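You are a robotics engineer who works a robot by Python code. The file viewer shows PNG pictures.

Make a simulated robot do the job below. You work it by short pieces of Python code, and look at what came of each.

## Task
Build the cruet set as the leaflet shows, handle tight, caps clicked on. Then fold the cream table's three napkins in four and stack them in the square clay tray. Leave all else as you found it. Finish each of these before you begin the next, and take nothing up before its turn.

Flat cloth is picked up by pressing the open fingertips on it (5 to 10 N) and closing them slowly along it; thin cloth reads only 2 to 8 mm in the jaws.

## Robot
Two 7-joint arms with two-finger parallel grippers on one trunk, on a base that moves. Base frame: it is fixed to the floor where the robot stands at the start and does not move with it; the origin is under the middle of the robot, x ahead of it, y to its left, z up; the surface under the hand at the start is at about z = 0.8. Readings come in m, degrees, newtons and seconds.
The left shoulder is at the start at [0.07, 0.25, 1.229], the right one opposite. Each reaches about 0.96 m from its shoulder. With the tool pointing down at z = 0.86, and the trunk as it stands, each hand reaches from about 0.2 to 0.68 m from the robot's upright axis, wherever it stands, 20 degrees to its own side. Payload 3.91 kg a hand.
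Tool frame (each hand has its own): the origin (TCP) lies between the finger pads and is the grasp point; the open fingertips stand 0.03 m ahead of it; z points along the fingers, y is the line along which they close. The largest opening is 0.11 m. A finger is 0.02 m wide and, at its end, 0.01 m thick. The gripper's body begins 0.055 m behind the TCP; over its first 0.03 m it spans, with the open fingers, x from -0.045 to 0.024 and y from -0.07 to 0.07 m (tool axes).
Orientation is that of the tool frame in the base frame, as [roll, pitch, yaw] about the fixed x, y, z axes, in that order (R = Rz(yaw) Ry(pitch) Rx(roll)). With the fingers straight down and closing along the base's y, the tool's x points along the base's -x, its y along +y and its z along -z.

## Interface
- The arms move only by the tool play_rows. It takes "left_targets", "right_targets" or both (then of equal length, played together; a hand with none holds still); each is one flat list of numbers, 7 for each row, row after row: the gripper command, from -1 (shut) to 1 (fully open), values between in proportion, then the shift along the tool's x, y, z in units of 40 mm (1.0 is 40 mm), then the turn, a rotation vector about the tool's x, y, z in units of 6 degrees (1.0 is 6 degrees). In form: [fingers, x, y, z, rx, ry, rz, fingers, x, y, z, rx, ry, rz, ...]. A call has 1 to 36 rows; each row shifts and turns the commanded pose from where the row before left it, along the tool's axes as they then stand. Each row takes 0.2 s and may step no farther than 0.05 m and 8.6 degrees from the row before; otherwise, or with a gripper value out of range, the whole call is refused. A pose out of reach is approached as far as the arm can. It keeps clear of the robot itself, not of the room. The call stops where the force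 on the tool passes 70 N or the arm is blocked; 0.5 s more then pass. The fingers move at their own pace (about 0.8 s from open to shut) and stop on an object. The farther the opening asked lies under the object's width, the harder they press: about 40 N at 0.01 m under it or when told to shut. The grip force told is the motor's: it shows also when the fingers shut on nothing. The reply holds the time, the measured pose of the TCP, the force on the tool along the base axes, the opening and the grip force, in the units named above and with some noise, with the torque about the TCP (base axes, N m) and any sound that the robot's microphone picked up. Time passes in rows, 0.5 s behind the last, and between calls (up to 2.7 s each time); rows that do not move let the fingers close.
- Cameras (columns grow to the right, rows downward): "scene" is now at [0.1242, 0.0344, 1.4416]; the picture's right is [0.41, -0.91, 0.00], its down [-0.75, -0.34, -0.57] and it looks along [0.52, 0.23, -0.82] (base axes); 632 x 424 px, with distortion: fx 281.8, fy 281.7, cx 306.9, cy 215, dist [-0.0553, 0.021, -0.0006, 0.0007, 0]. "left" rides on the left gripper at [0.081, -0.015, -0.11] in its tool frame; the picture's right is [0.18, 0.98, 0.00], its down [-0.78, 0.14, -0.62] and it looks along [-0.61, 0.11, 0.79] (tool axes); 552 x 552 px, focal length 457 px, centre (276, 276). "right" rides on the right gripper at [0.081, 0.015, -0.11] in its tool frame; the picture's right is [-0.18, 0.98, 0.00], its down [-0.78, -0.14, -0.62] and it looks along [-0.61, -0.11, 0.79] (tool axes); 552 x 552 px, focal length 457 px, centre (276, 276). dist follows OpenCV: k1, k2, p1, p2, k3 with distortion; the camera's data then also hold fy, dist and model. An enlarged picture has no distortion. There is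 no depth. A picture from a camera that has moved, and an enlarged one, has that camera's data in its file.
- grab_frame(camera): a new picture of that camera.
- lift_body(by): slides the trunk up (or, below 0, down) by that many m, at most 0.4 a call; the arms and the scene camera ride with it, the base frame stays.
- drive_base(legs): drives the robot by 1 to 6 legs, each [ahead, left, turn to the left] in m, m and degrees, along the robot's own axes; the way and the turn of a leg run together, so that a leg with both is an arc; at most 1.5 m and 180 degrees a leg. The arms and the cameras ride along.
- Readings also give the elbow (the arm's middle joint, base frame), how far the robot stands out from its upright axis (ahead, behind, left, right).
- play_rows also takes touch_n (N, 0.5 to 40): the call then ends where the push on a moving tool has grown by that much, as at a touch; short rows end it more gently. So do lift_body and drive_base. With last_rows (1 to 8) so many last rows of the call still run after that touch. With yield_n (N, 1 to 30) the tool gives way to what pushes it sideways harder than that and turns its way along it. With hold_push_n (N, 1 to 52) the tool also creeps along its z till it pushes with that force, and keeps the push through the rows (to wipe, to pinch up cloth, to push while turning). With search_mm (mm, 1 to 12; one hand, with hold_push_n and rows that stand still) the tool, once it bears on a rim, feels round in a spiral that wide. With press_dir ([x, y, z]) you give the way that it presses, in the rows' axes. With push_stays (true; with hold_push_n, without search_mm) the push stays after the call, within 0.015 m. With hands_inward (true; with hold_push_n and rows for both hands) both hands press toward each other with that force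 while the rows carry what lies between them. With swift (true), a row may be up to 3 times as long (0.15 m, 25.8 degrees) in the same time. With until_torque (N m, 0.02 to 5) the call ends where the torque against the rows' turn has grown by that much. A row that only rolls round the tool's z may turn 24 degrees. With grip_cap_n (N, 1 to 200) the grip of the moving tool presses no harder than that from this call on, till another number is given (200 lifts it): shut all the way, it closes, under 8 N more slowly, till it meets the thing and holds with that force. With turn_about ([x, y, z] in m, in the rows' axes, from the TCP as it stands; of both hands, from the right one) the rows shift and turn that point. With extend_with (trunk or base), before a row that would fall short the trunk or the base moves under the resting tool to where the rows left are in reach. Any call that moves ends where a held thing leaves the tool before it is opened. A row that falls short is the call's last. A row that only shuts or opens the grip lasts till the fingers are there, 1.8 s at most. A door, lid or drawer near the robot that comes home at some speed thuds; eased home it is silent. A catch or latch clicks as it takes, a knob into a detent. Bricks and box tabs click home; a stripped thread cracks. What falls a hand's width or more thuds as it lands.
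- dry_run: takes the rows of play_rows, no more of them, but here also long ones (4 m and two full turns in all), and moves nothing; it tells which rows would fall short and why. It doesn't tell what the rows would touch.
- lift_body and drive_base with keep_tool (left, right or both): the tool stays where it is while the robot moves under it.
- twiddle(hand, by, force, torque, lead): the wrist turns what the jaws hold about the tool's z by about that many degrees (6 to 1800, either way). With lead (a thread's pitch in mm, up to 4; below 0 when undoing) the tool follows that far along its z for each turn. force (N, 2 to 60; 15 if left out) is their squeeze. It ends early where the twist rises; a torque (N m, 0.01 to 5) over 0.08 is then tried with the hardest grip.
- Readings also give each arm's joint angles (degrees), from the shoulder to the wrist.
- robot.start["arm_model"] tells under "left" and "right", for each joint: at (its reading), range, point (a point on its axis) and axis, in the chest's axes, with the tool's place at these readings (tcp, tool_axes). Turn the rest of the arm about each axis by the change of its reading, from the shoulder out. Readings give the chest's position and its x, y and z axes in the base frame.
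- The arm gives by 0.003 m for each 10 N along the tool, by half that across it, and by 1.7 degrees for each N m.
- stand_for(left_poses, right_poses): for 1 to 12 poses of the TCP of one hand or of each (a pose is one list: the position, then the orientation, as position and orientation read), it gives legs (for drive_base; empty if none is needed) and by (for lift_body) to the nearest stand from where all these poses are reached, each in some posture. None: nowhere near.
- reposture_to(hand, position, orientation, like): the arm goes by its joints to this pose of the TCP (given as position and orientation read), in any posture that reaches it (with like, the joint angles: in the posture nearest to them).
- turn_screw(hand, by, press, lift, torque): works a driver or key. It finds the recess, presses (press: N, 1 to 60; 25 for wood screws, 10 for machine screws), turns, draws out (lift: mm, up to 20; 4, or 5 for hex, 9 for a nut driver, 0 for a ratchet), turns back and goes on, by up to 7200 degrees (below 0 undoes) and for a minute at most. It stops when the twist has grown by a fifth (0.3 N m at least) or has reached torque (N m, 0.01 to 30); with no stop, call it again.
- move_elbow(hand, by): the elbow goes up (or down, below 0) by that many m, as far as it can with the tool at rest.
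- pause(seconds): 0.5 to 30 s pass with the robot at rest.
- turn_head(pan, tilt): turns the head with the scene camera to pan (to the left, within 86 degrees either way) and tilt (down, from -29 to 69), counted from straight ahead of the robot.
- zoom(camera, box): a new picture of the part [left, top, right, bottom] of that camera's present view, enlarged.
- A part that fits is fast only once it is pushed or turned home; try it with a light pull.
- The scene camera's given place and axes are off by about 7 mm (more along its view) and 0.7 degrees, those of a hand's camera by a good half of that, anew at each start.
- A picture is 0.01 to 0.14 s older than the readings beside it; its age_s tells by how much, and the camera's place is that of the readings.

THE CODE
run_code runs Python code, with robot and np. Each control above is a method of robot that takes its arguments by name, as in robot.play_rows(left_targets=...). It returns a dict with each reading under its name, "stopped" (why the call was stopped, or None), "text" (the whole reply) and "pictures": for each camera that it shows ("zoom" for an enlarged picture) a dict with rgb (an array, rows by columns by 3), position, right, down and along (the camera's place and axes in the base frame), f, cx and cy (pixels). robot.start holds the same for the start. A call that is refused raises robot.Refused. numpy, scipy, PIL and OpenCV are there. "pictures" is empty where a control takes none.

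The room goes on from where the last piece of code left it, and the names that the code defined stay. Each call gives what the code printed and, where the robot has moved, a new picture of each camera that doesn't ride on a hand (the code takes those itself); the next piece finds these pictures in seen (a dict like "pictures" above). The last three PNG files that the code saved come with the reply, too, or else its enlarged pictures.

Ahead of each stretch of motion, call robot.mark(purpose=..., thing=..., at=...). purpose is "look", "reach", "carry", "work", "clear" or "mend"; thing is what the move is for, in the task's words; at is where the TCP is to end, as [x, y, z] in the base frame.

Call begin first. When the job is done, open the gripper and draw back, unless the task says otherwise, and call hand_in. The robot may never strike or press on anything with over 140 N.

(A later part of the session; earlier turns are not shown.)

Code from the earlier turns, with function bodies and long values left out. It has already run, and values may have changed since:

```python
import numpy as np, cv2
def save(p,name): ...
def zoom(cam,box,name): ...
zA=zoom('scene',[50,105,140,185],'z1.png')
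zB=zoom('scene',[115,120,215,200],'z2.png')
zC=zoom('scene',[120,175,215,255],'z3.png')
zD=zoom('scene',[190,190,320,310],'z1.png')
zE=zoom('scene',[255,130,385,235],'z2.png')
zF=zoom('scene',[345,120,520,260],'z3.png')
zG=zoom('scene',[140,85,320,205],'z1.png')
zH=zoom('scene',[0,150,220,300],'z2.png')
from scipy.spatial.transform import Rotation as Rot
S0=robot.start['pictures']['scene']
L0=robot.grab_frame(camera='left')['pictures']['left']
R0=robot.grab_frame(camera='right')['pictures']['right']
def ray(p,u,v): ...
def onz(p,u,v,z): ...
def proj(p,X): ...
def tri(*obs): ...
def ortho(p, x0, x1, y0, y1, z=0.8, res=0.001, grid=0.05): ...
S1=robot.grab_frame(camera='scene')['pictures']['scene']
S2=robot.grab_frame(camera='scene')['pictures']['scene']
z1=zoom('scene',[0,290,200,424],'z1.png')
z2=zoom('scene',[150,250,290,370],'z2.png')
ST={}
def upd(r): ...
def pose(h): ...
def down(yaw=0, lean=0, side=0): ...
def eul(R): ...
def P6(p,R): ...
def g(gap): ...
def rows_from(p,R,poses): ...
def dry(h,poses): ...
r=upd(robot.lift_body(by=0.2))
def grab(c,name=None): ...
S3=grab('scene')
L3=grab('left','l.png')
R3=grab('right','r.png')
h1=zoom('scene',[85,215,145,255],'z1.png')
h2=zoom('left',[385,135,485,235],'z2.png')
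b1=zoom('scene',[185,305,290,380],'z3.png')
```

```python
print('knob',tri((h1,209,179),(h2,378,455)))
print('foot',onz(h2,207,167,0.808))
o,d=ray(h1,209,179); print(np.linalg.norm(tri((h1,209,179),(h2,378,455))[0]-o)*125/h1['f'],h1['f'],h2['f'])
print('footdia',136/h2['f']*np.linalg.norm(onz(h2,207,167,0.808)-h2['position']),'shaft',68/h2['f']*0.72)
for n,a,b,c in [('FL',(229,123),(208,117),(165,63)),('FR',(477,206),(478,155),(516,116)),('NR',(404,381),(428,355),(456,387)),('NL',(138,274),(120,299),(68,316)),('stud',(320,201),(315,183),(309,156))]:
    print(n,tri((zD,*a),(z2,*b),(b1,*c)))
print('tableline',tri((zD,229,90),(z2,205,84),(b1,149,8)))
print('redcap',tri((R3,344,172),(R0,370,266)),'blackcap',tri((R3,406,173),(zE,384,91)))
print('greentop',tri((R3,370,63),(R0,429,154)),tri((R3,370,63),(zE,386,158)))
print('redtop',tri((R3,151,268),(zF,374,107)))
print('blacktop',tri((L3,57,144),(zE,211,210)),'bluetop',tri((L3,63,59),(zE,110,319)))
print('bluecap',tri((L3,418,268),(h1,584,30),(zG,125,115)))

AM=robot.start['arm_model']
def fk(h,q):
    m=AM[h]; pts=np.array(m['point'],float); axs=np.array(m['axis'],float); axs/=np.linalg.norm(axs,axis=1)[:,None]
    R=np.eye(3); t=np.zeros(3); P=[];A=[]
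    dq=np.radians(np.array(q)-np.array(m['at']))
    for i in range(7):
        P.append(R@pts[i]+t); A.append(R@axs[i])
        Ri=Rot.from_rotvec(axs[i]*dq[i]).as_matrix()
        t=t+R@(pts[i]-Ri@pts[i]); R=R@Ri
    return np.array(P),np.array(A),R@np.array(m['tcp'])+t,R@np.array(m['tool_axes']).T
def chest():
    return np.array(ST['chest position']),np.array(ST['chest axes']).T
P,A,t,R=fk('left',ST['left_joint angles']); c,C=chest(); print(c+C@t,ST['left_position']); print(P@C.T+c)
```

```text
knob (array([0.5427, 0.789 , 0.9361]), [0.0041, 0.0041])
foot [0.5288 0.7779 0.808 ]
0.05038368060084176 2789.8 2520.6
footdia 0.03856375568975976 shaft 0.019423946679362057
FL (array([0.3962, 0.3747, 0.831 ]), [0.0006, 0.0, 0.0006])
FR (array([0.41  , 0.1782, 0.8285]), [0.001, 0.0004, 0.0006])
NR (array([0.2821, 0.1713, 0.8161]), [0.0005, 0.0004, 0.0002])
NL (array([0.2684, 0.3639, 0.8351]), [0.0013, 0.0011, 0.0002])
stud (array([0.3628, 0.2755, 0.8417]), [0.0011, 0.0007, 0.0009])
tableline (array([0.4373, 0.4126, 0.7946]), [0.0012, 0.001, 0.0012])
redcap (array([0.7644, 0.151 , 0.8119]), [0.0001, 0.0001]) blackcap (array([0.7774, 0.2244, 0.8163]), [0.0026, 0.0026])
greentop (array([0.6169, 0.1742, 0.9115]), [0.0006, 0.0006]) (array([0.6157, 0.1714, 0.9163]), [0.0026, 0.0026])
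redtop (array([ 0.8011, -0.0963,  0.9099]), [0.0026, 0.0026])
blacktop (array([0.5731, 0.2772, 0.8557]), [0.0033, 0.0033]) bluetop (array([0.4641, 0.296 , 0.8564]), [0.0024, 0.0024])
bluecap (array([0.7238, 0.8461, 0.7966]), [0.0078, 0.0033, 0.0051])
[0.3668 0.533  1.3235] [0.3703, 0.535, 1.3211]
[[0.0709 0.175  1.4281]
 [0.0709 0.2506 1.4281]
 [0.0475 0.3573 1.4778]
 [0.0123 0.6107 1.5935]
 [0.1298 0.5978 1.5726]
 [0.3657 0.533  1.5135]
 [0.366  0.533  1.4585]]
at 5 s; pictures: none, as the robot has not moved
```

```python
print('lamp base',onz(S3,22,278,0.03),onz(S0,66,187,0.03))
print('counter',onz(S3,110,228,0.0),onz(S3,195,110,0.0))
print('post',onz(S3,400,232,0.8), 'bucket',onz(S3,455,342,0.25))
from scipy.interpolate import PchipInterpolator
def path(p0,R0,g0,wps,v=0.04,w=7.0,ease=True,nmin=1,blend=0.04):
    """wps: list of (pos,Rot or None,gap or None). Straight legs with rounded corners, eased ends. returns list of (p,R,grip)"""
    Ps=[np.array(p0,float)];Rs=[R0];Gs=[g0]
    for (p,R,gg) in wps:
        Ps.append(Ps[-1] if p is None else np.array(p,float)); Rs.append(Rs[-1] if R is None else R); Gs.append(Gs[-1] if gg is None else gg)
    # dense samples in 'row time'
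    dp=[];dq=[];dg=[];K=20
    for i in range(len(Ps)-1):
        rv=(Rs[i].inv()*Rs[i+1]).as_rotvec()
        T=max(np.linalg.norm(Ps[i+1]-Ps[i])/v,np.degrees(np.linalg.norm(rv))/w,0.05)
        n=max(1,int(round(T*K)))
        for k in range(n):
            s=k/n; dp.append(Ps[i]*(1-s)+Ps[i+1]*s); dq.append((Rs[i]*Rot.from_rotvec(rv*s)).as_quat()); dg.append(Gs[i]*(1-s)+Gs[i+1]*s)
    dp.append(Ps[-1]);dq.append(Rs[-1].as_quat());dg.append(Gs[-1])
    dp=np.array(dp);dq=np.array(dq);dg=np.array(dg)
    for i in range(1,len(dq)):
        if dq[i]@dq[i-1]<0: dq[i]*=-1
    m=max(1,int(round(blend/v*K))) if ease else 0
    if m:
        ker=np.ones(2*m+1)/(2*m+1)
        def sm(a):
            a=np.concatenate([np.repeat(a[:1],2*m,0),a,np.repeat(a[-1:],2*m,0)])
            return np.stack([np.convolve(a[:,j],ker,'valid') for j in range(a.shape[1])],1)
        dp=sm(dp);dq=sm(dq);dg=sm(dg[:,None])[:,0]
    return dp,dq,dg,K
def resample(D,n=None):
    dp,dq,dg,K=D
    if n is None: n=max(1,int(np.ceil((len(dp)-1)/K)))
    out=[]
    for s in np.linspace(0,len(dp)-1,n+1)[1:]:
        i=min(int(s),len(dp)-2); f=s-i
        out.append((dp[i]*(1-f)+dp[i+1]*f,Rot.from_quat(dq[i]*(1-f)+dq[i+1]*f),float(np.clip(dg[i]*(1-f)+dg[i+1]*f,-1,1))))
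    return out
GR={'left':1.0,'right':1.0}
def brief(r,hands=('left','right')):
    s='t %.1f stopped: %s'%(r['t'],r['stopped'])
    for h in hands:
        s+='\n %s p %s o %s F %s T %s gap %.4f gf %.1f\n    q %s elbow %s'%(h,r[h+'_position'],r[h+'_orientation'],r[h+'_wrist_force'],r[h+'_ft_torque'],r[h+'_finger_gap'],r[h+'_gripper_force'],r[h+'_joint angles'],r[h+'_elbow'])
    known=('t:','left_','right_','trunk travel','robot x','stands out','chest ','head pan')
    ex=[l for l in r['text'].split('\n') if not l.startswith(known)]
    if ex: s+='\n '+'\n '.join(ex)
    print(s)
def plan(left=None,right=None,n=None,**kw):
    Ds={}
    for h,w in(('left',left),('right',right)):
        if w is not None:
            p,R=pose(h); Ds[h]=path(p,R,GR[h],w,**kw)
    if n is None: n=max(max(1,int(np.ceil((len(D[0])-1)/D[3]))) for D in Ds.values())
    return {h:resample(D,n) for h,D in Ds.items()}
def play(pl,show=True,hold=0,**opts):
    n=len(next(iter(pl.values())))
    rows={h:rows_from(*pose(h),ps) for h,ps in pl.items()}
    for h in rows:
        rows[h]+=[pl[h][-1][2],0,0,0,0,0,0]*hold
    n+=hold
    k=int(np.ceil(n/36)); step=int(np.ceil(n/k))
    for a in range(0,n,step):
        r=upd(robot.play_rows(**{h+'_targets':rw[7*a:7*(a+step)] for h,rw in rows.items()},**opts))
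        if r['stopped']: break
    for h in pl: GR[h]=pl[h][-1][2]
    if show: brief(r,list(pl))
    return r
def check(pl):
    rows={h:rows_from(*pose(h),ps) for h,ps in pl.items()}
    n=len(next(iter(pl.values())))
    if n>36:
        idx=np.unique(np.round(np.linspace(0,n-1,36)).astype(int))
        rows={h:rows_from(*pose(h),[ps[i] for i in idx]) for h,ps in pl.items()}
    t=robot.dry_run(**{h+'_targets':rw for h,rw in rows.items()})['text']; print(n,'rows:',t); return t.startswith('every row')
def move(left=None,right=None,v=0.04,w=7.0,blend=0.04,n=None,hold=0,force=False,show=True,**opts):
    pl=plan(left,right,n=n,v=v,w=w,blend=blend)
    if not check(pl) and not force: raise Exception('not in reach')
    return play(pl,hold=hold,show=show,**opts)
# reach from a stand 0.25 to the left and 0.04 back = targets shifted the other way
sh=np.array([0.04,-0.25,0])
for yaw in(0,30,60):
    print(yaw,dry('left',[(np.array([0.537,0.785,1.15])+sh,down(yaw),1),(np.array([0.537,0.785,0.94])+sh,down(yaw),1),(np.array([0.537,0.785,1.27])+sh,down(yaw),1),(np.array([0.45,0.45,1.27])+sh,down(yaw-40),1),(np.array([0.363,0.276,1.1])+sh,down(-40),1),(np.array([0.363,0.276,0.97])+sh,down(-40),1)]))
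```

```text
lamp base [0.607  2.0487 0.03  ] [0.551  2.0089 0.03  ]
counter [1.1268 1.7818 0.    ] [2.9474 1.9934 0.    ]
post [ 0.8695 -0.1915  0.8   ] bucket [ 0.7054 -0.5908  0.25  ]
0 left hand would fall short: row 5, 6 (row 5: the arm would meet the other arm; short by 0.195 m and 0.0 degrees; another posture of the arm reaches the last pose; with extend_with the robot looks for a place from which the rows are in reach)
30 left hand would fall short: row 5, 6 (row 5: the arm would meet the other arm; short by 0.195 m and 23.0 degrees; another posture of the arm reaches the last pose; with extend_with the robot looks for a place from which the rows are in reach)
60 left hand would fall short: row 5, 6 (row 5: the arm would meet the other arm; short by 0.195 m and 45.0 degrees; another posture of the arm reaches the last pose; with extend_with the robot looks for a place from which the rows are in reach)
at 5 s; pictures: scene
```

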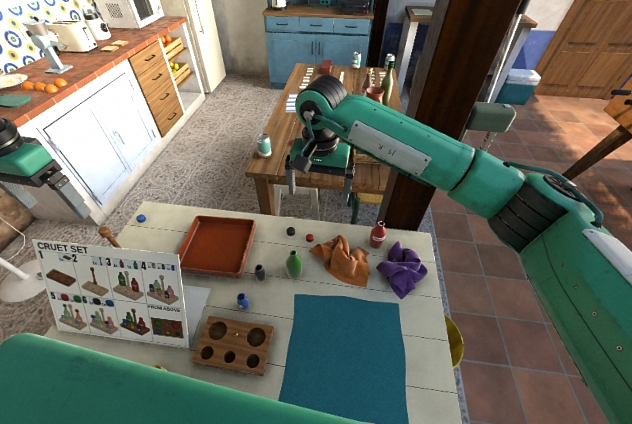

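```python
robot.mark(purpose='reach',thing='handle',at=[0.33,0.785,1.32])
r=upd(robot.drive_base(legs=[[-0.04,0.25,0]])); print(r['text'])
S4=grab('scene'); L4=grab('left','l.png'); R4=grab('right','r.png')
h3=zoom('left',[220,100,340,260],'z1.png')
```

```text
t: 8.1
left_position: [0.3287, 0.7858, 1.3216]
left_orientation: [-179.8, 0.2, -179.7]
left_wrist_force: [-0.1, 0.3, 0.5]
left_ft_torque: [-0.04, -0.03, 0.0]
left_finger_gap: 0.1099
left_gripper_force: 0.1
left_joint angles: [25.2, 117.4, -29.5, 120.7, 110.7, -76.1, 15.7]
left_elbow: [-0.0299, 0.86, 1.5941]
right_position: [0.5446, 0.3464, 1.2369]
right_orientation: [179.8, -0.3, -179.7]
right_wrist_force: [-0.3, 0.2, 0.3]
right_ft_torque: [-0.03, -0.04, 0.0]
right_finger_gap: 0.1099
right_gripper_force: 0.1
right_joint angles: [78.3, 3.0, -74.0, 80.3, -104.3, 102.5, -106.2]
right_elbow: [0.4229, -0.0011, 1.3521]
trunk travel left (down, up): [-0.863, 0.077]
robot x, y, heading: [-0.0403, 0.2503, 0.1]
stands out: [0.63, 0.29, 0.69, 0.32]
chest position: [-0.0358, 0.2544, 1.428]
chest axes: [[1.0, 0.0012, -0.003], [-0.0012, 1.0, -0.0027], [0.003, 0.0027, 1.0]]
head pan, tilt: [12.1, 48.1]
at 8 s; pictures: scene, l.png, r.png, z1.png
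```

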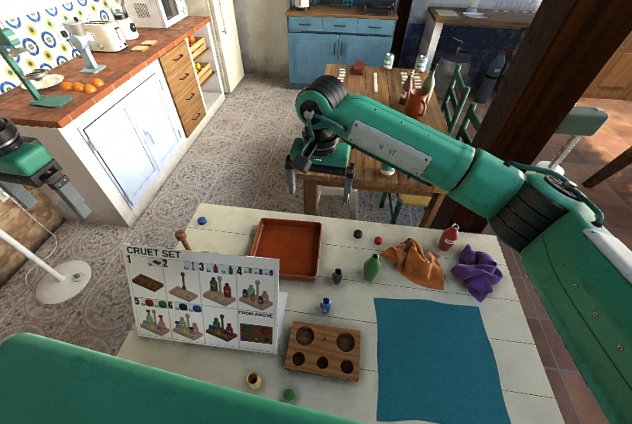

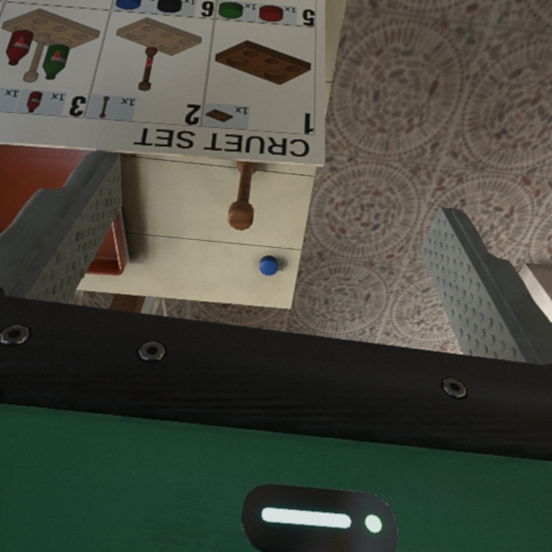

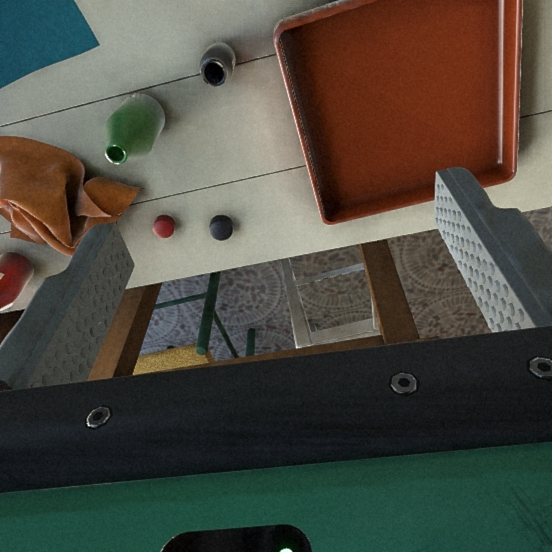

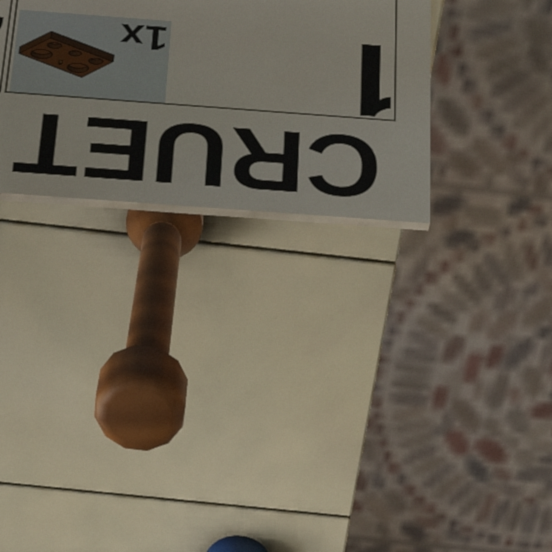

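```python
print('knob',tri((h1,209,179),(h3,141,398)),tri((h2,378,455),(h3,141,398)))
print('leaf TL',tri((h3,428,228),(S4,123,242),(S3,32,238)))
print('foot',onz(h3,165,222,0.81))
fl1=zoom('left',[50,130,150,230],'z1.png')
fl2=zoom('left',[405,190,505,290],'z2.png')
b2=zoom('scene',[235,310,375,410],'z3.png')
def toolcam(p,h):
    pp,R=pose(h); Ri=R.inv()
    q=dict(p); q['position']=Ri.apply(np.array(p['position'])-pp)
    for k in('right','down','along'): q[k]=Ri.apply(p[k])
    return q
tl=toolcam(L4,'left'); print({k:v for k,v in tl.items() if k!='rgb'})
tr=toolcam(R4,'right'); print({k:v for k,v in tr.items() if k!='rgb'})
for t in(tl,tr):
    print(proj(t,[[x,y,0.03] for y in(-0.055,0.055) for x in(0.01,-0.01)]))
```

```text
knob (array([0.5396, 0.7788, 0.9457]), [0.002, 0.002]) (array([0.5296, 0.7783, 0.956 ]), [0.0013, 0.0013])
leaf TL (array([0.4139, 0.8406, 1.0574]), [0.0056, 0.0042, 0.0024])
foot [0.532  0.7794 0.81  ]
{'position': array([ 0.0807, -0.0158, -0.1088]), 'right': array([ 0.1786,  0.9839, -0.0007]), 'down': array([-0.7758,  0.1404, -0.6152]), 'along': array([-0.6052,  0.1103,  0.7883]), 'f': 456.6, 'cx': 276.0, 'cy': 276.0, 'age_s': 0.033}
{'position': array([ 0.0798,  0.0144, -0.1107]), 'right': array([-0.1788,  0.9838,  0.0002]), 'down': array([-0.7759, -0.1409, -0.6149]), 'along': array([-0.605 , -0.1101,  0.7886]), 'f': 456.6, 'cx': 276.0, 'cy': 276.0, 'age_s': 0.049}
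[[117.5501 164.6657]
 [119.3457 217.3641]
 [438.3336 217.169 ]
 [417.4461 262.4622]]
[[117.7073 211.8756]
 [138.2243 257.3275]
 [437.0161 159.0641]
 [435.057  211.9113]]
at 8 s; pictures: z1.png, z2.png, z3.png
```

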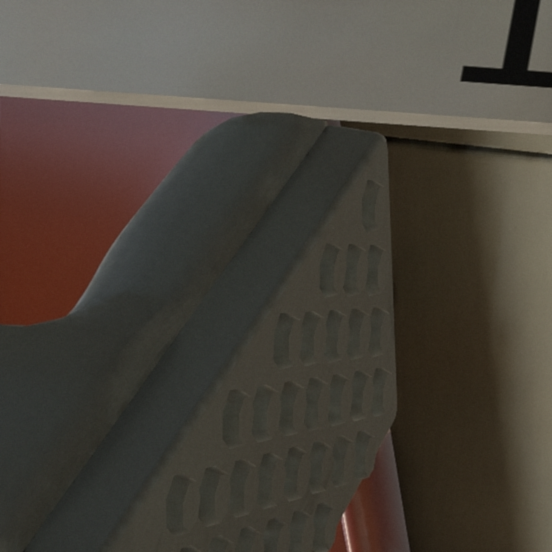

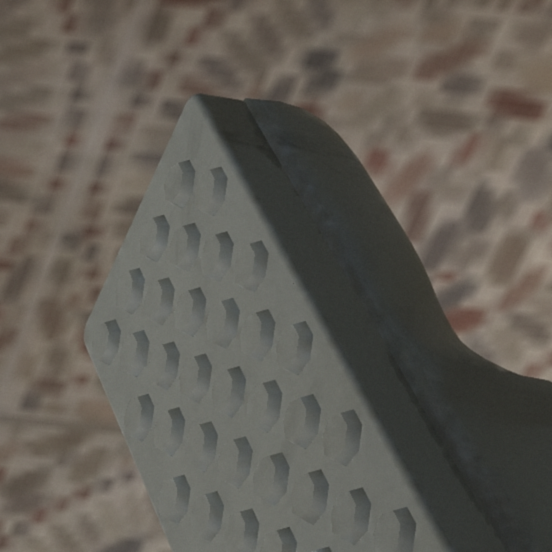

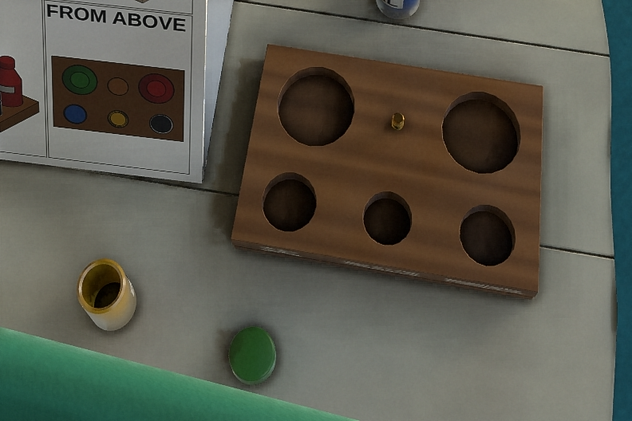

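```python
fr1=zoom('right',[60,200,160,300],'z1.png')
fr2=zoom('right',[405,150,505,250],'z2.png')
print({k:v for k,v in fr1.items() if k!='rgb'})
print({k:v for k,v in fl1.items() if k!='rgb'})
```

```text
{'position': array([0.4653, 0.36  , 1.3481]), 'right': array([0.1737, 0.9847, 0.0023]), 'down': array([ 0.7798, -0.139 ,  0.6103]), 'along': array([ 0.6014, -0.1042, -0.7921]), 'f': 2520.6, 'cx': 1192.3, 'cy': 419.5, 'age_s': 0.049}
{'position': array([0.2477, 0.77  , 1.4302]), 'right': array([-0.1837,  0.9829, -0.0034]), 'down': array([0.7729, 0.1466, 0.6174]), 'along': array([ 0.6074,  0.1107, -0.7866]), 'f': 2520.6, 'cx': 1247.5, 'cy': 805.9, 'age_s': 0.033}
at 8 s; pictures: z1.png, z2.png
```

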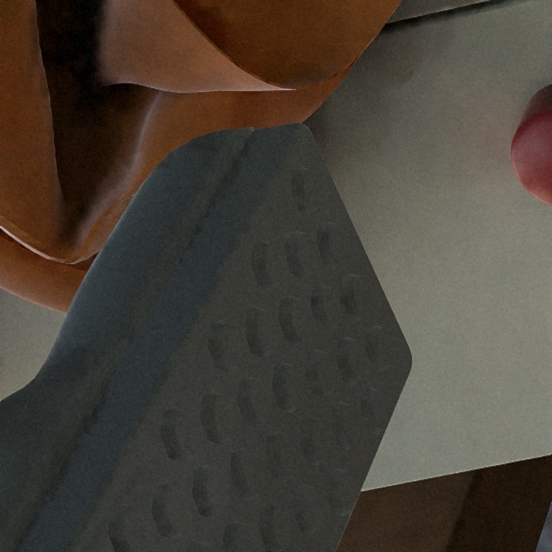

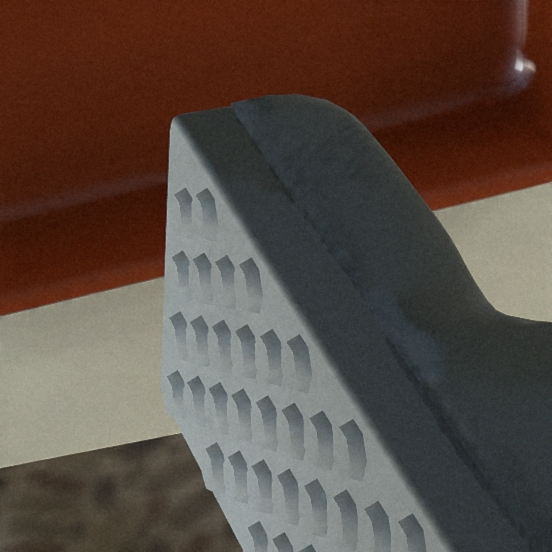

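```python
from scipy.optimize import least_squares
from scipy.sparse import lil_matrix
CAL={c:np.zeros(6) for c in('scene','left','right')}
def camR(p):
    M=np.stack([p['right'],p['down'],p['along']],1); U,_,Vt=np.linalg.svd(M); return U@Vt
def fix(p,c=None,x=None):
    if x is None: x=CAL[c or p['cam']]
    R=camR(p); q=dict(p); q['position']=np.array(p['position'])+R@x[:3]
    R2=R@Rot.from_rotvec(x[3:6]).as_matrix(); q['right'],q['down'],q['along']=R2.T; return q
def nomtool(h,p):
    s=1 if h=='left' else -1
    q=dict(p); q['position']=np.array([0.081,-0.015*s,-0.11]); q['right']=np.array([0.1787*s,0.9839,0]); q['down']=np.array([-0.7758,0.1409*s,-0.615]); q['along']=np.array([-0.6051,0.1099*s,0.7885]); return q
FING={'left':[(fl1,(386,134),(0.01,-0.055,0.03)),(fl1,(397,424),(-0.01,-0.055,0.03)),(fl2,(194,93),(0.01,0.055,0.03)),(fl2,(83,337),(-0.01,0.055,0.03))],
      'right':[(fr1,(305,122),(0.01,-0.055,0.03)),(fr1,(413,361),(-0.01,-0.055,0.03)),(fr2,(171,116),(0.01,0.055,0.03)),(fr2,(162,402),(-0.01,0.055,0.03))]}
for c,ps in dict(scene=[S0,S1,S2,S3,S4,zA,zB,zC,zD,zE,zF,zG,zH,z1,z2,h1,b1,b2],left=[L0,L3,L4,h2,h3],right=[R0,R3,R4]).items():
    for p in ps: p['cam']=c
def grab(c,name=None):
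    p=robot.grab_frame(camera=c)['pictures'][c]; p['cam']=c
    if name: save(p,name)
    return p
def zoom(cam,box,name=None):
    p=robot.zoom(camera=cam,box=[float(b) for b in box])['pictures']['zoom']; p['cam']=cam
    if name: save(p,name)
    return p
sift=cv2.SIFT_create(contrastThreshold=0.02)
def feats(p):
    if 'ft' not in p:
        im=cv2.cvtColor(np.ascontiguousarray(p['rgb']),cv2.COLOR_RGB2GRAY)
        k,d=sift.detectAndCompute(im,None); p['ft']=(np.array([a.pt for a in k])+0.25,d)
    return p['ft']
def rays(p,uv):
    uv=np.array(uv,float).reshape(-1,2); f=p['f']; fy=p.get('fy',f)
    if p.get('dist') is not None:
        K=np.array([[f,0,p['cx']],[0,fy,p['cy']],[0,0,1.]])
        xy=cv2.undistortPointsIter(uv[:,None],K,np.array(p['dist'],float),None,None,(3,50,1e-9))[:,0]
    else: xy=(uv-[p['cx'],p['cy']])/[f,fy]
    d=np.c_[xy,np.ones(len(xy))]; return d/np.linalg.norm(d,axis=1)[:,None]
def match(a,b,tol=0.025):
    (ka,da),(kb,db)=feats(a),feats(b)
    ms=[m for m,n in cv2.BFMatcher().knnMatch(da,db,k=2) if m.distance<0.7*n.distance]
    if not ms: return None
    ua=ka[[m.queryIdx for m in ms]]; ub=kb[[m.trainIdx for m in ms]]
    ca,cb=rays(a,ua),rays(b,ub); A=ca@camR(a).T; B=cb@camR(b).T; t=np.array(b['position'])-a['position']
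    if np.linalg.norm(t)<0.03: return None
    n=np.cross(A,t); n/=np.linalg.norm(n,axis=1)[:,None]; e=(n*B).sum(1)
    cr=np.cross(A,B); s=(np.cross(t,B)*cr).sum(1)/((cr*cr).sum(1)+1e-12)
    X=a['position']+A*s[:,None]
    ok=(abs(e)<tol)&(s>0.1)&(s<5)&(X[:,2]>-0.3)&(X[:,2]<1.1)&(np.linalg.norm(ua-ub,axis=1)>4)
    return ca[ok],cb[ok],X[ok]
PICS=[S0,S2,S3,S4,L0,L3,L4,R0,R3,R4]
def calib(PICS,verbose=True):
    M=[]
    for i in range(len(PICS)):
        for j in range(i+1,len(PICS)):
            m=match(PICS[i],PICS[j])
            if m is not None and len(m[0])>=4:
                k=np.random.RandomState(0).permutation(len(m[0]))[:80]; M.append((i,j,m[0][k],m[1][k]))
    if verbose: print([(i,j,len(a)) for i,j,a,b in M])
    cams=['scene','left','right']; sg={'scene':[0.005,0.005,0.007]+[0.009]*3,'left':[0.003]*3+[0.005]*3,'right':[0.003]*3+[0.005]*3}
    Rs=[camR(p) for p in PICS]
    def res(x):
        out=[]; C={c:x[6*k:6*k+6] for k,c in enumerate(cams)}; E=x[18:].reshape(-1,6)
        for c in cams: out.append(C[c]/sg[c])
        for p,e in zip(PICS,E): out.append(e/([0.001]*3+[0.002]*3 if p['cam']=='scene' else [0.002]*3+[0.003]*3))
        for h in FING:
            for p,uv,X in FING[h]: out.append((proj(fix(nomtool(h,p),x=C[h]),X)-uv)/4.0)
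        O=[];RR=[]
        for p,R,e in zip(PICS,Rs,E):
            c=C[p['cam']]; O.append(p['position']+R@c[:3]+e[:3]); RR.append(Rot.from_rotvec(e[3:]).as_matrix()@R@Rot.from_rotvec(c[3:]).as_matrix())
        for i,j,a,b in M:
            A=a@RR[i].T;B=b@RR[j].T;t=O[j]-O[i]; na=np.cross(A,t); nb=np.cross(B,t)
            e=(na*B).sum(1)/np.sqrt((na*na).sum(1)+(nb*nb).sum(1))/0.0015
            out.append(np.sign(e)*np.sqrt(np.log1p(e*e)))
        return np.concatenate(out)
    x=np.zeros(18+6*len(PICS)); s=least_squares(res,x,x_scale=0.003,max_nfev=60)
    cov=np.linalg.inv(s.jac.T@s.jac); sd=np.sqrt(np.diag(cov))
    for k,c in enumerate(cams):
        CAL[c]=s.x[6*k:6*k+6]; print(c,'mm',np.round(CAL[c][:3]*1000,1),'deg',np.round(np.degrees(CAL[c][3:]),2),'sd',np.round(sd[6*k:6*k+3]*1000,1),np.round(np.degrees(sd[6*k+3:6*k+6]),2))
    print('cost',s.cost,len(s.fun)); return s
s=calib(PICS)
for h in FING: print([np.round(proj(fix(nomtool(h,p),h),X)-uv,1) for p,uv,X in FING[h]])
def T(*obs): return tri(*[(fix(p),u,v) for p,u,v in obs])
def Z(p,u,v,z): return onz(fix(p),u,v,z)
print('knob',T((h1,209,179),(h3,141,398)),T((h2,378,455),(h3,141,398)))
print('redcap',T((R3,344,172),(R0,370,266),(zE,469,131)),'greentop',T((R3,370,63),(R0,429,154),(zE,386,158),(R4,116,155)))
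print('stud',T((zD,320,201),(z2,315,183),(b1,309,156),(b2,398,119)))
```

```text
[(0, 2, 80), (0, 3, 80), (0, 4, 8), (0, 5, 5), (1, 2, 80), (1, 3, 80), (1, 4, 22), (1, 5, 17), (2, 3, 80), (2, 4, 23), (2, 5, 23), (2, 8, 8), (3, 4, 39), (3, 5, 39), (3, 6, 23), (3, 7, 5), (3, 8, 9), (3, 9, 5), (4, 5, 80), (4, 6, 31), (5, 6, 80), (5, 7, 4), (5, 9, 8), (7, 8, 20), (8, 9, 60)]
scene mm [1.  1.  2.4] deg [ 0.14 -0.47  0.06] sd [2.2 2.  2. ] [0.16 0.15 0.12]
left mm [-1.   3.   0.6] deg [-0.09 -0.21  0.22] sd [0.6 0.5 0.4] [0.17 0.17 0.1 ]
right mm [ 0.7 -2.4  1.1] deg [-0.03 -0.11 -0.29] sd [0.6 0.5 0.4] [0.18 0.2  0.11]
cost 179.9172201313324 1003
[array([ 0.6, -1.5]), array([0.2, 2.9]), array([ 1. , -5.3]), array([-2.7,  4.9])]
[array([-2. , -4.1]), array([4. , 5.4]), array([ 0.6, -2. ]), array([-1.9,  0.8])]
knob (array([0.535 , 0.7765, 0.9577]), [0.0001, 0.0001]) (array([0.5341, 0.7764, 0.9575]), [0.0008, 0.0008])
redcap (array([0.7583, 0.1504, 0.8176]), [0.001, 0.0013, 0.0012]) greentop (array([0.6141, 0.173 , 0.9153]), [0.0005, 0.0014, 0.0008, 0.0013])
stud (array([0.3649, 0.2828, 0.8354]), [0.001, 0.0006, 0.0007, 0.0003])
at 8 s; pictures: none, as the robot has not moved
```

```python
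KN=np.array([0.535,0.7765,0.9575])
for n,a,b,c,d in [('FL',(229,123),(208,117),(165,63),(268,45)),('FR',(477,206),(478,155),(516,116),(543,86)),('NR',(404,377),(428,352),(456,385),(537,292)),('NL',(138,274),(120,299),(68,316),(232,239)),
    ('hG',(253,181),(241,175),(211,143),(316,107)),('hR',(400,232),(403,198),(420,176),(481,132)),('hB',(198,253),(189,265),(151,267),(289,202)),('hY',(284,285),(286,280),(275,288),(387,218)),('hK',(372,318),(385,296),(401,309),(487,235))]:
    print(n,T((zD,*a),(z2,*b),(b1,*c),(b2,*d)))
print('line',T((zD,229,90),(z2,205,84),(b1,149,8),(b2,236,2)))
for yaw in(45,60,75,90):
    pl=plan(left=[([0.535,0.7765,1.22],down(70),g(0.07)),([0.535,0.7765,1.06],down(90),g(0.06))],right=[([0.335,0.13,0.95],down(yaw,40),-1)])
    print(yaw); check(pl)
```

```text
FL (array([0.3993, 0.3844, 0.823 ]), [0.0008, 0.0003, 0.0002, 0.0003])
FR (array([0.4141, 0.1856, 0.819 ]), [0.0009, 0.0008, 0.0001, 0.0003])
NR (array([0.2847, 0.1772, 0.8139]), [0.0009, 0.001, 0.0006, 0.0007])
NL (array([0.2712, 0.3761, 0.8207]), [0.0013, 0.0013, 0.0004, 0.0004])
hG (array([0.3641, 0.3407, 0.823 ]), [0.0007, 0.0005, 0.0003, 0.0003])
hR (array([0.3721, 0.2252, 0.8223]), [0.0009, 0.0008, 0.0003, 0.0005])
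hB (array([0.3003, 0.3448, 0.8226]), [0.0006, 0.0004, 0.0001, 0.0005])
hY (array([0.305 , 0.2791, 0.8214]), [0.0004, 0.0003, 0.0003, 0.0005])
hK (array([0.309 , 0.2132, 0.8216]), [0.0007, 0.0007, 0.0004, 0.0005])
line (array([0.4395, 0.4219, 0.7888]), [0.0009, 0.0011, 0.0015, 0.0002])
45
16 rows: every row is in reach
60
16 rows: every row is in reach
75
16 rows: every row is in reach
90
16 rows: every row is in reach
at 8 s; pictures: scene
```

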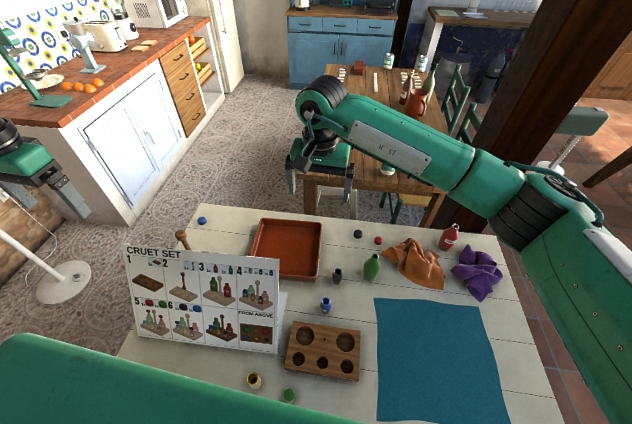

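```python
robot.mark(purpose='reach',thing='handle',at=[0.535,0.7765,0.96])
r=move(left=[([0.535,0.7765,1.22],down(75),g(0.07)),([0.535,0.7765,1.06],down(90),g(0.06))],right=[([0.36,0.14,1.05],down(55,25),1),([0.335,0.12,0.93],down(80,38),1)])
S5=grab('scene'); L5=grab('left','l.png'); R5=grab('right','r.png')
print(proj(fix(L5),KN))
P,A,t,R=fk('left',ST['left_joint angles']); c,C=chest(); print(P@C.T+c)
```

```text
17 rows: every row is in reach
t 12.9 stopped: None
 left p [0.534, 0.776, 1.0616] o [179.9, 0.2, -90.0] F [0.2, 0.1, 0.2] T [-0.02, 0.03, 0.0] gap 0.0589 gf 0.0
    q [-65.5, 129.0, 18.9, 84.6, 118.5, -43.1, 101.2] elbow [0.2709, 0.807, 1.5171]
 right p [0.3338, 0.1185, 0.9305] o [-180.0, 38.0, -99.9] F [0.1, -0.2, 0.0] T [0.02, 0.06, 0.08] gap 0.1099 gf 0.2
    q [62.7, 50.3, -119.7, 115.5, -142.6, 18.9, -169.2] elbow [0.2652, -0.296, 1.2961]
 left joints allow a turn about the tool's z of: [270.0, -90.0]
 right joints allow a turn about the tool's z of: [360.0, -30.0]
[275.801 132.045]
[[0.0307 0.4229 1.4285]
 [0.0307 0.4985 1.4286]
 [0.0993 0.5918 1.4601]
 [0.2719 0.8054 1.5183]
 [0.3617 0.8061 1.4386]
 [0.5309 0.7739 1.2552]
 [0.5311 0.7742 1.2002]]
at 13 s; pictures: scene, l.png, r.png
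```

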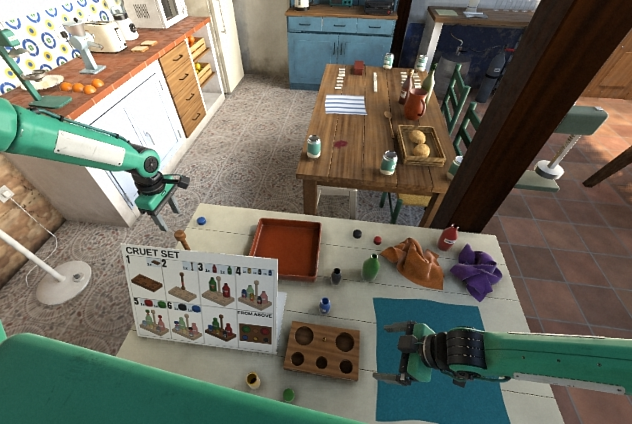

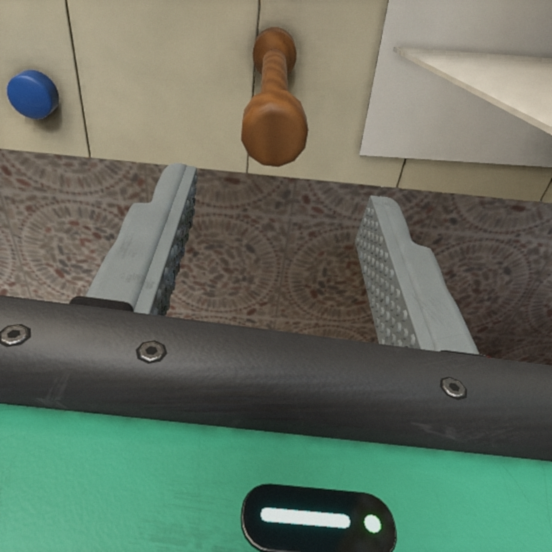

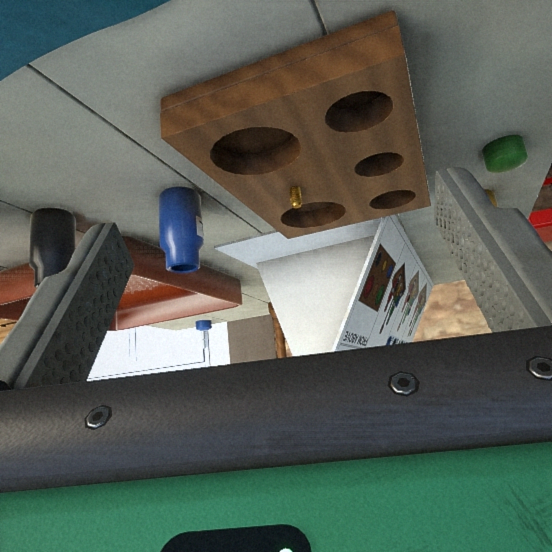

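```python
h4=zoom('left',[195,15,355,175],'z1.png')
b3=zoom('right',[245,150,345,250],'z2.png')
b4=zoom('right',[150,0,440,290],'z3.png')
```

```text
at 13 s; pictures: z1.png, z2.png, z3.png
```

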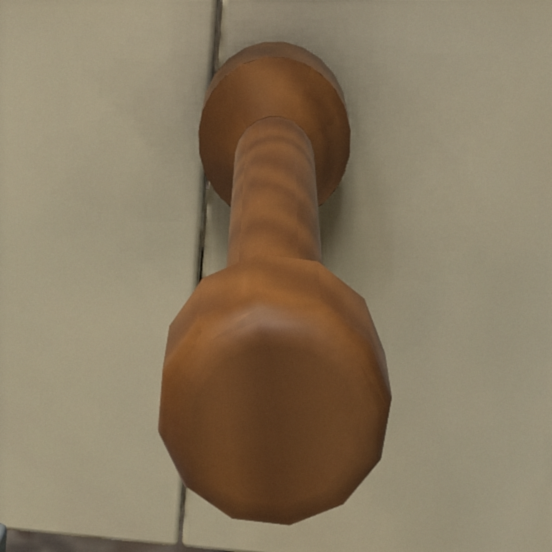

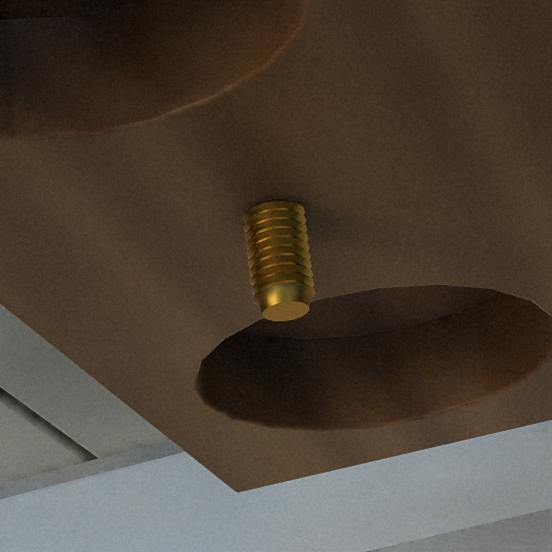

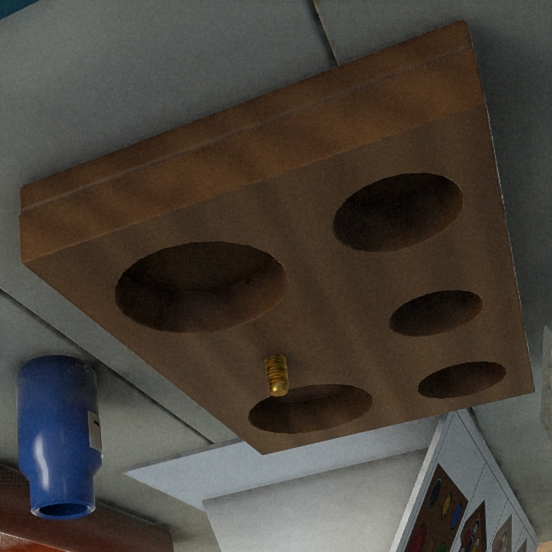

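```python
print('stud top',T((b3,286,311),(b2,398,119),(b1,309,156),(z2,315,183)))
st=T((b3,286,311),(b2,398,119),(b1,309,156),(z2,315,183))[0]
o,d=ray(fix(b3),275,209); s=((st-o)[:2]@d[:2])/(d[:2]@d[:2]); print('stud foot',o+s*d, 'dia',64/b3['f']*((st-o)@b3['along'])*np.cos(np.radians(3)))
for n,a,b in [('FL',(262,454),(268,45)),('FR',(21,261),(543,86)),('NR',(484,107),(537,292)),('NL',(534,392),(232,239)),('hG',(310,409),(316,107)),('hR',(201,287),(481,132)),('hB',(462,380),(289,202)),('hY',(435,313),(387,218)),('hK',(398,212),(487,235))]:
    print(n,T((b4,*a),(b2,*b)))
print('bottom corner',T((b4,466,20),(b2,531,297)))
print('knob',T((h4,275,391),(h3,141,398),(h1,209,179)))
print('foot',T((h4,275,125),(h2,207,167)), Z(h4,275,125,0.808))
print('bluecap',T((L5,31,96),(h1,584,30),(L4,268,267)))
def circ(p,c,r,n=60):
    a=np.linspace(0,2*np.pi,n); return proj(fix(p),np.array(c)+np.stack([r*np.cos(a),r*np.sin(a),0*a],1))
def draw(p,circles,name,scale=1):
    im=np.ascontiguousarray(p['rgb']).copy()
    if scale!=1: im=cv2.resize(im,None,fx=scale,fy=scale,interpolation=cv2.INTER_CUBIC)
    for c,r in circles:
        cv2.polylines(im,[np.round(circ(p,c,r)*scale*8).astype(np.int32)],False,(0,255,255),1,cv2.LINE_AA,3)
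    save(im,name)
ax=np.array([0.5345,0.7770])
draw(h4,[([*ax,0.797],0.016),([*ax,0.81],0.016),([*ax,0.95],0.016),([*ax,0.966],0.016)],'z1.png')
```

```text
stud top (array([0.363 , 0.2812, 0.8412]), [0.0008, 0.0014, 0.001, 0.0015])
stud foot [0.3622 0.2814 0.8278] dia 0.008055165685711678
FL (array([0.3981, 0.3838, 0.8275]), [0.0001, 0.0001])
FR (array([0.4112, 0.1863, 0.8259]), [0.0006, 0.0006])
NR (array([0.2822, 0.1786, 0.8269]), [0.0002, 0.0002])
NL (array([0.27  , 0.3753, 0.8278]), [0.0001, 0.0001])
hG (array([0.3632, 0.3402, 0.8271]), [0.0001, 0.0001])
hR (array([0.371 , 0.2253, 0.8254]), [0.0006, 0.0006])
hB (array([0.2992, 0.3443, 0.8274]), [0.0004, 0.0004])
hY (array([0.3038, 0.279 , 0.8266]), [0.0004, 0.0004])
hK (array([0.3077, 0.2133, 0.8259]), [0.0007, 0.0007])
bottom corner (array([0.2832, 0.1791, 0.802 ]), [0.0012, 0.0012])
knob (array([0.5354, 0.7761, 0.9572]), [0.0012, 0.0005, 0.0008])
foot (array([0.5355, 0.775 , 0.8077]), [0.002, 0.002]) [0.5363 0.7732 0.808 ]
bluecap (array([0.713 , 0.836 , 0.8155]), [0.0018, 0.0014, 0.0014])
at 13 s; pictures: z1.png
```

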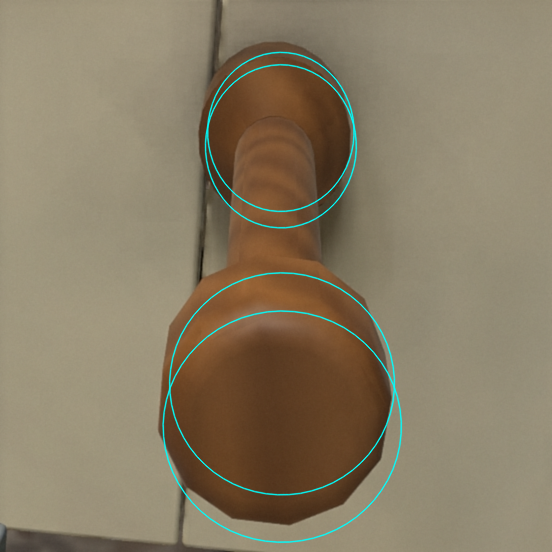

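```python
r=move(left=[([0.5357,0.775,0.96],down(90),g(0.05))],v=0.03,blend=0.02)
def grip(h,val,n=1,**o):
    r=upd(robot.play_rows(**{h+'_targets':[val,0,0,0,0,0,0]*n},**o)); GR[h]=val; brief(r,[h]); return r
r=grip('left',-1)
L6=grab('left','l.png')
```

```text
5 rows: left hand would fall short: row 2, 3, 4, 5 (row 2: joint 1 at its end (1 is at the shoulder); short by 0.013 m and 0.0 degrees; another posture of the arm reaches the last pose; with extend_with the robot looks for a place from which the rows are in reach)
Traceback (most recent call last):
  File "code23", line 2, in <module>
    r=move(left=[([0.5357,0.775,0.96],down(90),g(0.05))],v=0.03,blend=0.02)
  File "code14", line 77, in move
    if not check(pl) and not force: raise Exception('not in reach')
                                    ^^^^^^^^^^^^^^^^^^^^^^^^^^^^^^^
Exception: not in reach
at 13 s; pictures: scene
```

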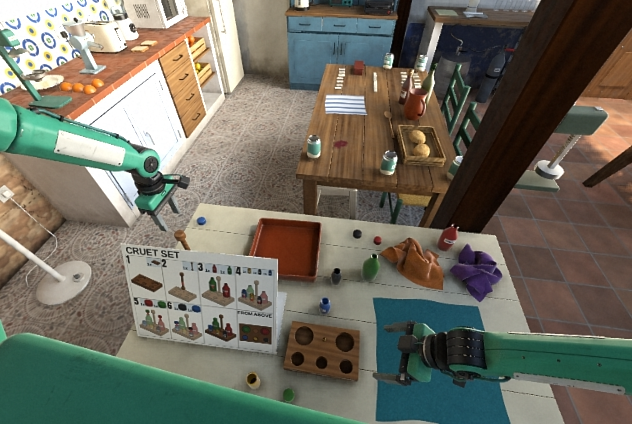

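```python
def to_chest(p,R,base=None):
    c,C=chest()
    if base is not None: c=c+np.array(base)
    return C.T@(np.array(p)-c), C.T@R.as_matrix()
def ik(h,p,R,q0,base=None,wreg=0.002,margin=3):
    pc,Rc=to_chest(p,R,base); rg=np.array(AM[h]['range'],float); lo,hi=rg[:,0]+margin,rg[:,1]-margin
    q0=np.array(q0,float)
    def f(q):
        P,A,t,Rt=fk(h,q)
        return np.r_[(t-pc)*100,Rot.from_matrix(Rt@Rc.T).as_rotvec()*30,(q-q0)*wreg]
    s=least_squares(f,np.clip(q0,lo+0.1,hi-0.1),bounds=(lo,hi)); return s.x,np.linalg.norm(s.fun[:6])
def fkw(h,q,base=None):
    P,A,t,R=fk(h,q); c,C=chest()
    if base is not None: c=c+np.array(base)
    return P@C.T+c,C@t+c,Rot.from_matrix(C@R)
def sols(h,p,R,base=None,n=40,seed=0):
    rs=np.random.RandomState(seed); rg=np.array(AM[h]['range'],float); out=[]
    for k in range(n):
        q,e=ik(h,p,R,rg[:,0]+(rg[:,1]-rg[:,0])*(0.1+0.8*rs.rand(7)),base,wreg=0.0005)
        if e<0.1: out.append(q)
    return sorted(out,key=lambda q:q[1])
for q in sols('left',[0.5357,0.775,0.96],down(90)): print(np.round(q),fkw('left',q)[0][3])
print()
for q in sols('left',[0.363,0.281,1.0],down(90),base=[0,0,-0.1]): print(np.round(q),fkw('left',q,[0,0,-0.1])[0][3])
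print()
for q in sols('left',[0.363,0.281,1.0],down(90),base=[0.04,-0.25,-0.1]): print(np.round(q),fkw('left',q,[0.04,-0.25,-0.1])[0][3])
```

```text
[ 62. -10.  92.  74. -65. -77.  22.] [0.3826 0.4508 1.2435]
[  60.  -10.   89.   74.  118.   79. -157.] [0.3759 0.4508 1.2313]
[ 70.  -9. 104.  74. -75. -69.  19.] [0.404  0.458  1.2895]
[  47.   -7.   67.   74.  136.   91. -148.] [0.3259 0.4698 1.1595]
[ 42.  -5.  59.  74. -37. -94.  36.] [0.3061 0.4843 1.1382]
[ 39.  -2.  53.  74. -31. -97.  40.] [0.2898 0.4991 1.1232]
[ 36.  -0.  49.  74. -27. -99.  43.] [0.2767 0.5126 1.1129]
[  33.    3.   42.   74.  161.  101. -132.] [0.2574 0.5355 1.1005]
[  92.    7.  144.   74.   66.   40. -158.] [0.427  0.5562 1.4286]
[  27.   11.   29.   74.   -4. -103.   59.] [0.2227 0.5865 1.0883]
[  26.   13.   26.   74.   -0. -103.   61.] [0.2159 0.5984 1.0879]
[  24.   18.   20.   74.    7. -102.   66.] [0.2017 0.6263 1.0898]
[ 21.  31.   1.  74.  28. -98.  80.] [0.1735 0.7044 1.1162]
[ 21.  31.   1.  74.  29. -98.  81.] [0.1728 0.7074 1.1179]
[  22.   37.   -7.   74. -143.   94.  -94.] [0.1673 0.7377 1.1379]
[ 22.  39. -11.  74.  41. -93.  88.] [0.166  0.7497 1.1476]
[ 22.  40. -12.  74.  42. -92.  89.] [0.1658 0.7535 1.1509]
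[  25.   46.  -23.   74. -130.   88.  -87.] [0.1664 0.7805 1.1788]
[  25.   46.  -24.   74. -129.   87.  -86.] [0.1667 0.7833 1.1821]
[  92.   52. -144.   74.  -68.   41.  -79.] [0.2874 0.8058 1.4233]
[  92.   52. -144.   74.  112.  -41.  101.] [0.2874 0.8058 1.4233]
[ 38.  57. -52.  74.  67. -75. 101.] [0.1829 0.8241 1.252 ]
[ 40.  57. -56.  74.  69. -74. 102.] [0.186  0.8273 1.2607]
[ 42.  58. -58.  74.  70. -73. 102.] [0.1882 0.8291 1.2666]
[  42.   58.  -59.   74. -110.   73.  -78.] [0.1883 0.8292 1.2668]
[  80.   58. -120.   74.  -84.   51.  -75.] [0.2503 0.8298 1.3798]
[  74.   60. -110.   74.  -89.   55.  -75.] [0.237  0.835  1.3608]
[  68.   61. -102.   74.   88.  -58.  105.] [0.228  0.8373 1.3468]
[ 66.  61. -98.  74. -94.  59. -75.] [0.224  0.8379 1.3401]
[ 65.  61. -96.  74. -95.  60. -75.] [0.2221 0.8381 1.3369]
[ 58.  61. -85.  74.  81. -64. 104.] [0.2114 0.8383 1.3177]
[ 64.  61. -94.  74.  85. -60. 105.] [0.2202 0.8383 1.3338]
[ 63.  61. -93.  74. -96.  61. -75.] [0.2192 0.8383 1.3319]

[  98.   17. -121.  120.  -98.   61.   13.] [0.4157 0.5999 1.3711]
[  96.   18. -120.  120.  -99.   63.   13.] [0.4152 0.6054 1.3613]
[  93.   20. -116.  120. -101.   67.   12.] [0.4133 0.6163 1.3394]
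[  44.   21.  -66.  120. -127.  112.   -7.] [0.3026 0.6236 1.0625]
[  44.   21.  -66.  120. -127.  112.   -7.] [0.3026 0.6236 1.0625]
[  89.   21. -113.  120.   78.  -71. -169.] [0.4102 0.6259 1.3171]
[  89.   21. -113.  120.   78.  -71. -169.] [0.4102 0.6259 1.317 ]
[  52.   23.  -74.  120. -122.  106.   -3.] [0.3279 0.6386 1.0997]
[  76.   25.  -99.  120. -109.   84.    7.] [0.39   0.6479 1.2341]
[  62.   25.  -84.  120. -116.   97.    2.] [0.3579 0.6497 1.1541]
[  72.   25.  -95.  120. -110.   88.    6.] [0.3828 0.6503 1.2129]

[   9.   48.  -23.  136.   53. -112.  141.] [0.1323 0.5414 1.0626]
[   9.   48.  -23.  136.   53. -112.  141.] [0.1323 0.5414 1.0626]
[   9.   48.  -23.  136.   53. -112.  141.] [0.1323 0.5414 1.0626]
[   9.   48.  -23.  136.   53. -112.  141.] [0.1323 0.5414 1.0626]
[   9.   48.  -23.  136.   53. -112.  141.] [0.1323 0.5414 1.0626]
[   9.   48.  -23.  136.   53. -112.  141.] [0.1323 0.5414 1.0626]
[   9.   48.  -23.  136.   53. -112.  141.] [0.1323 0.5414 1.0626]
[   9.   48.  -23.  136. -127.  112.  -39.] [0.1324 0.5415 1.0626]
[   9.   48.  -23.  136. -127.  112.  -39.] [0.1324 0.5415 1.0626]
[ 30.  64. -51. 136.  62. -94. 153.] [0.1771 0.601  1.1712]
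[  33.   65.  -54.  136. -118.   93.  -27.] [0.1806 0.6033 1.1788]
[  36.   66.  -58.  136. -117.   92.  -26.] [0.1851 0.606  1.1889]
[ 41.  67. -64. 136.  64. -89. 155.] [0.192  0.6094 1.2045]
[ 47.  68. -70. 136.  65. -87. 156.] [0.1982 0.6117 1.2181]
[  82.   68. -110.  136. -112.   74.  -18.] [0.2371 0.6116 1.3001]
[  51.   68.  -75.  136. -115.   85.  -23.] [0.2035 0.6131 1.2295]
[  52.   68.  -76.  136. -115.   85.  -23.] [0.204  0.6132 1.2305]
[  57.   69.  -81.  136. -114.   83.  -22.] [0.2094 0.6141 1.2422]
[ 57.  69. -82. 136.  66. -83. 158.] [0.2095 0.6142 1.2425]
[  66.   69.  -92.  136. -113.   80.  -20.] [0.2193 0.6146 1.2632]
[  64.   69.  -89.  136. -114.   81.  -21.] [0.2165 0.6146 1.2571]
at 13 s; pictures: none, as the robot has not moved
```

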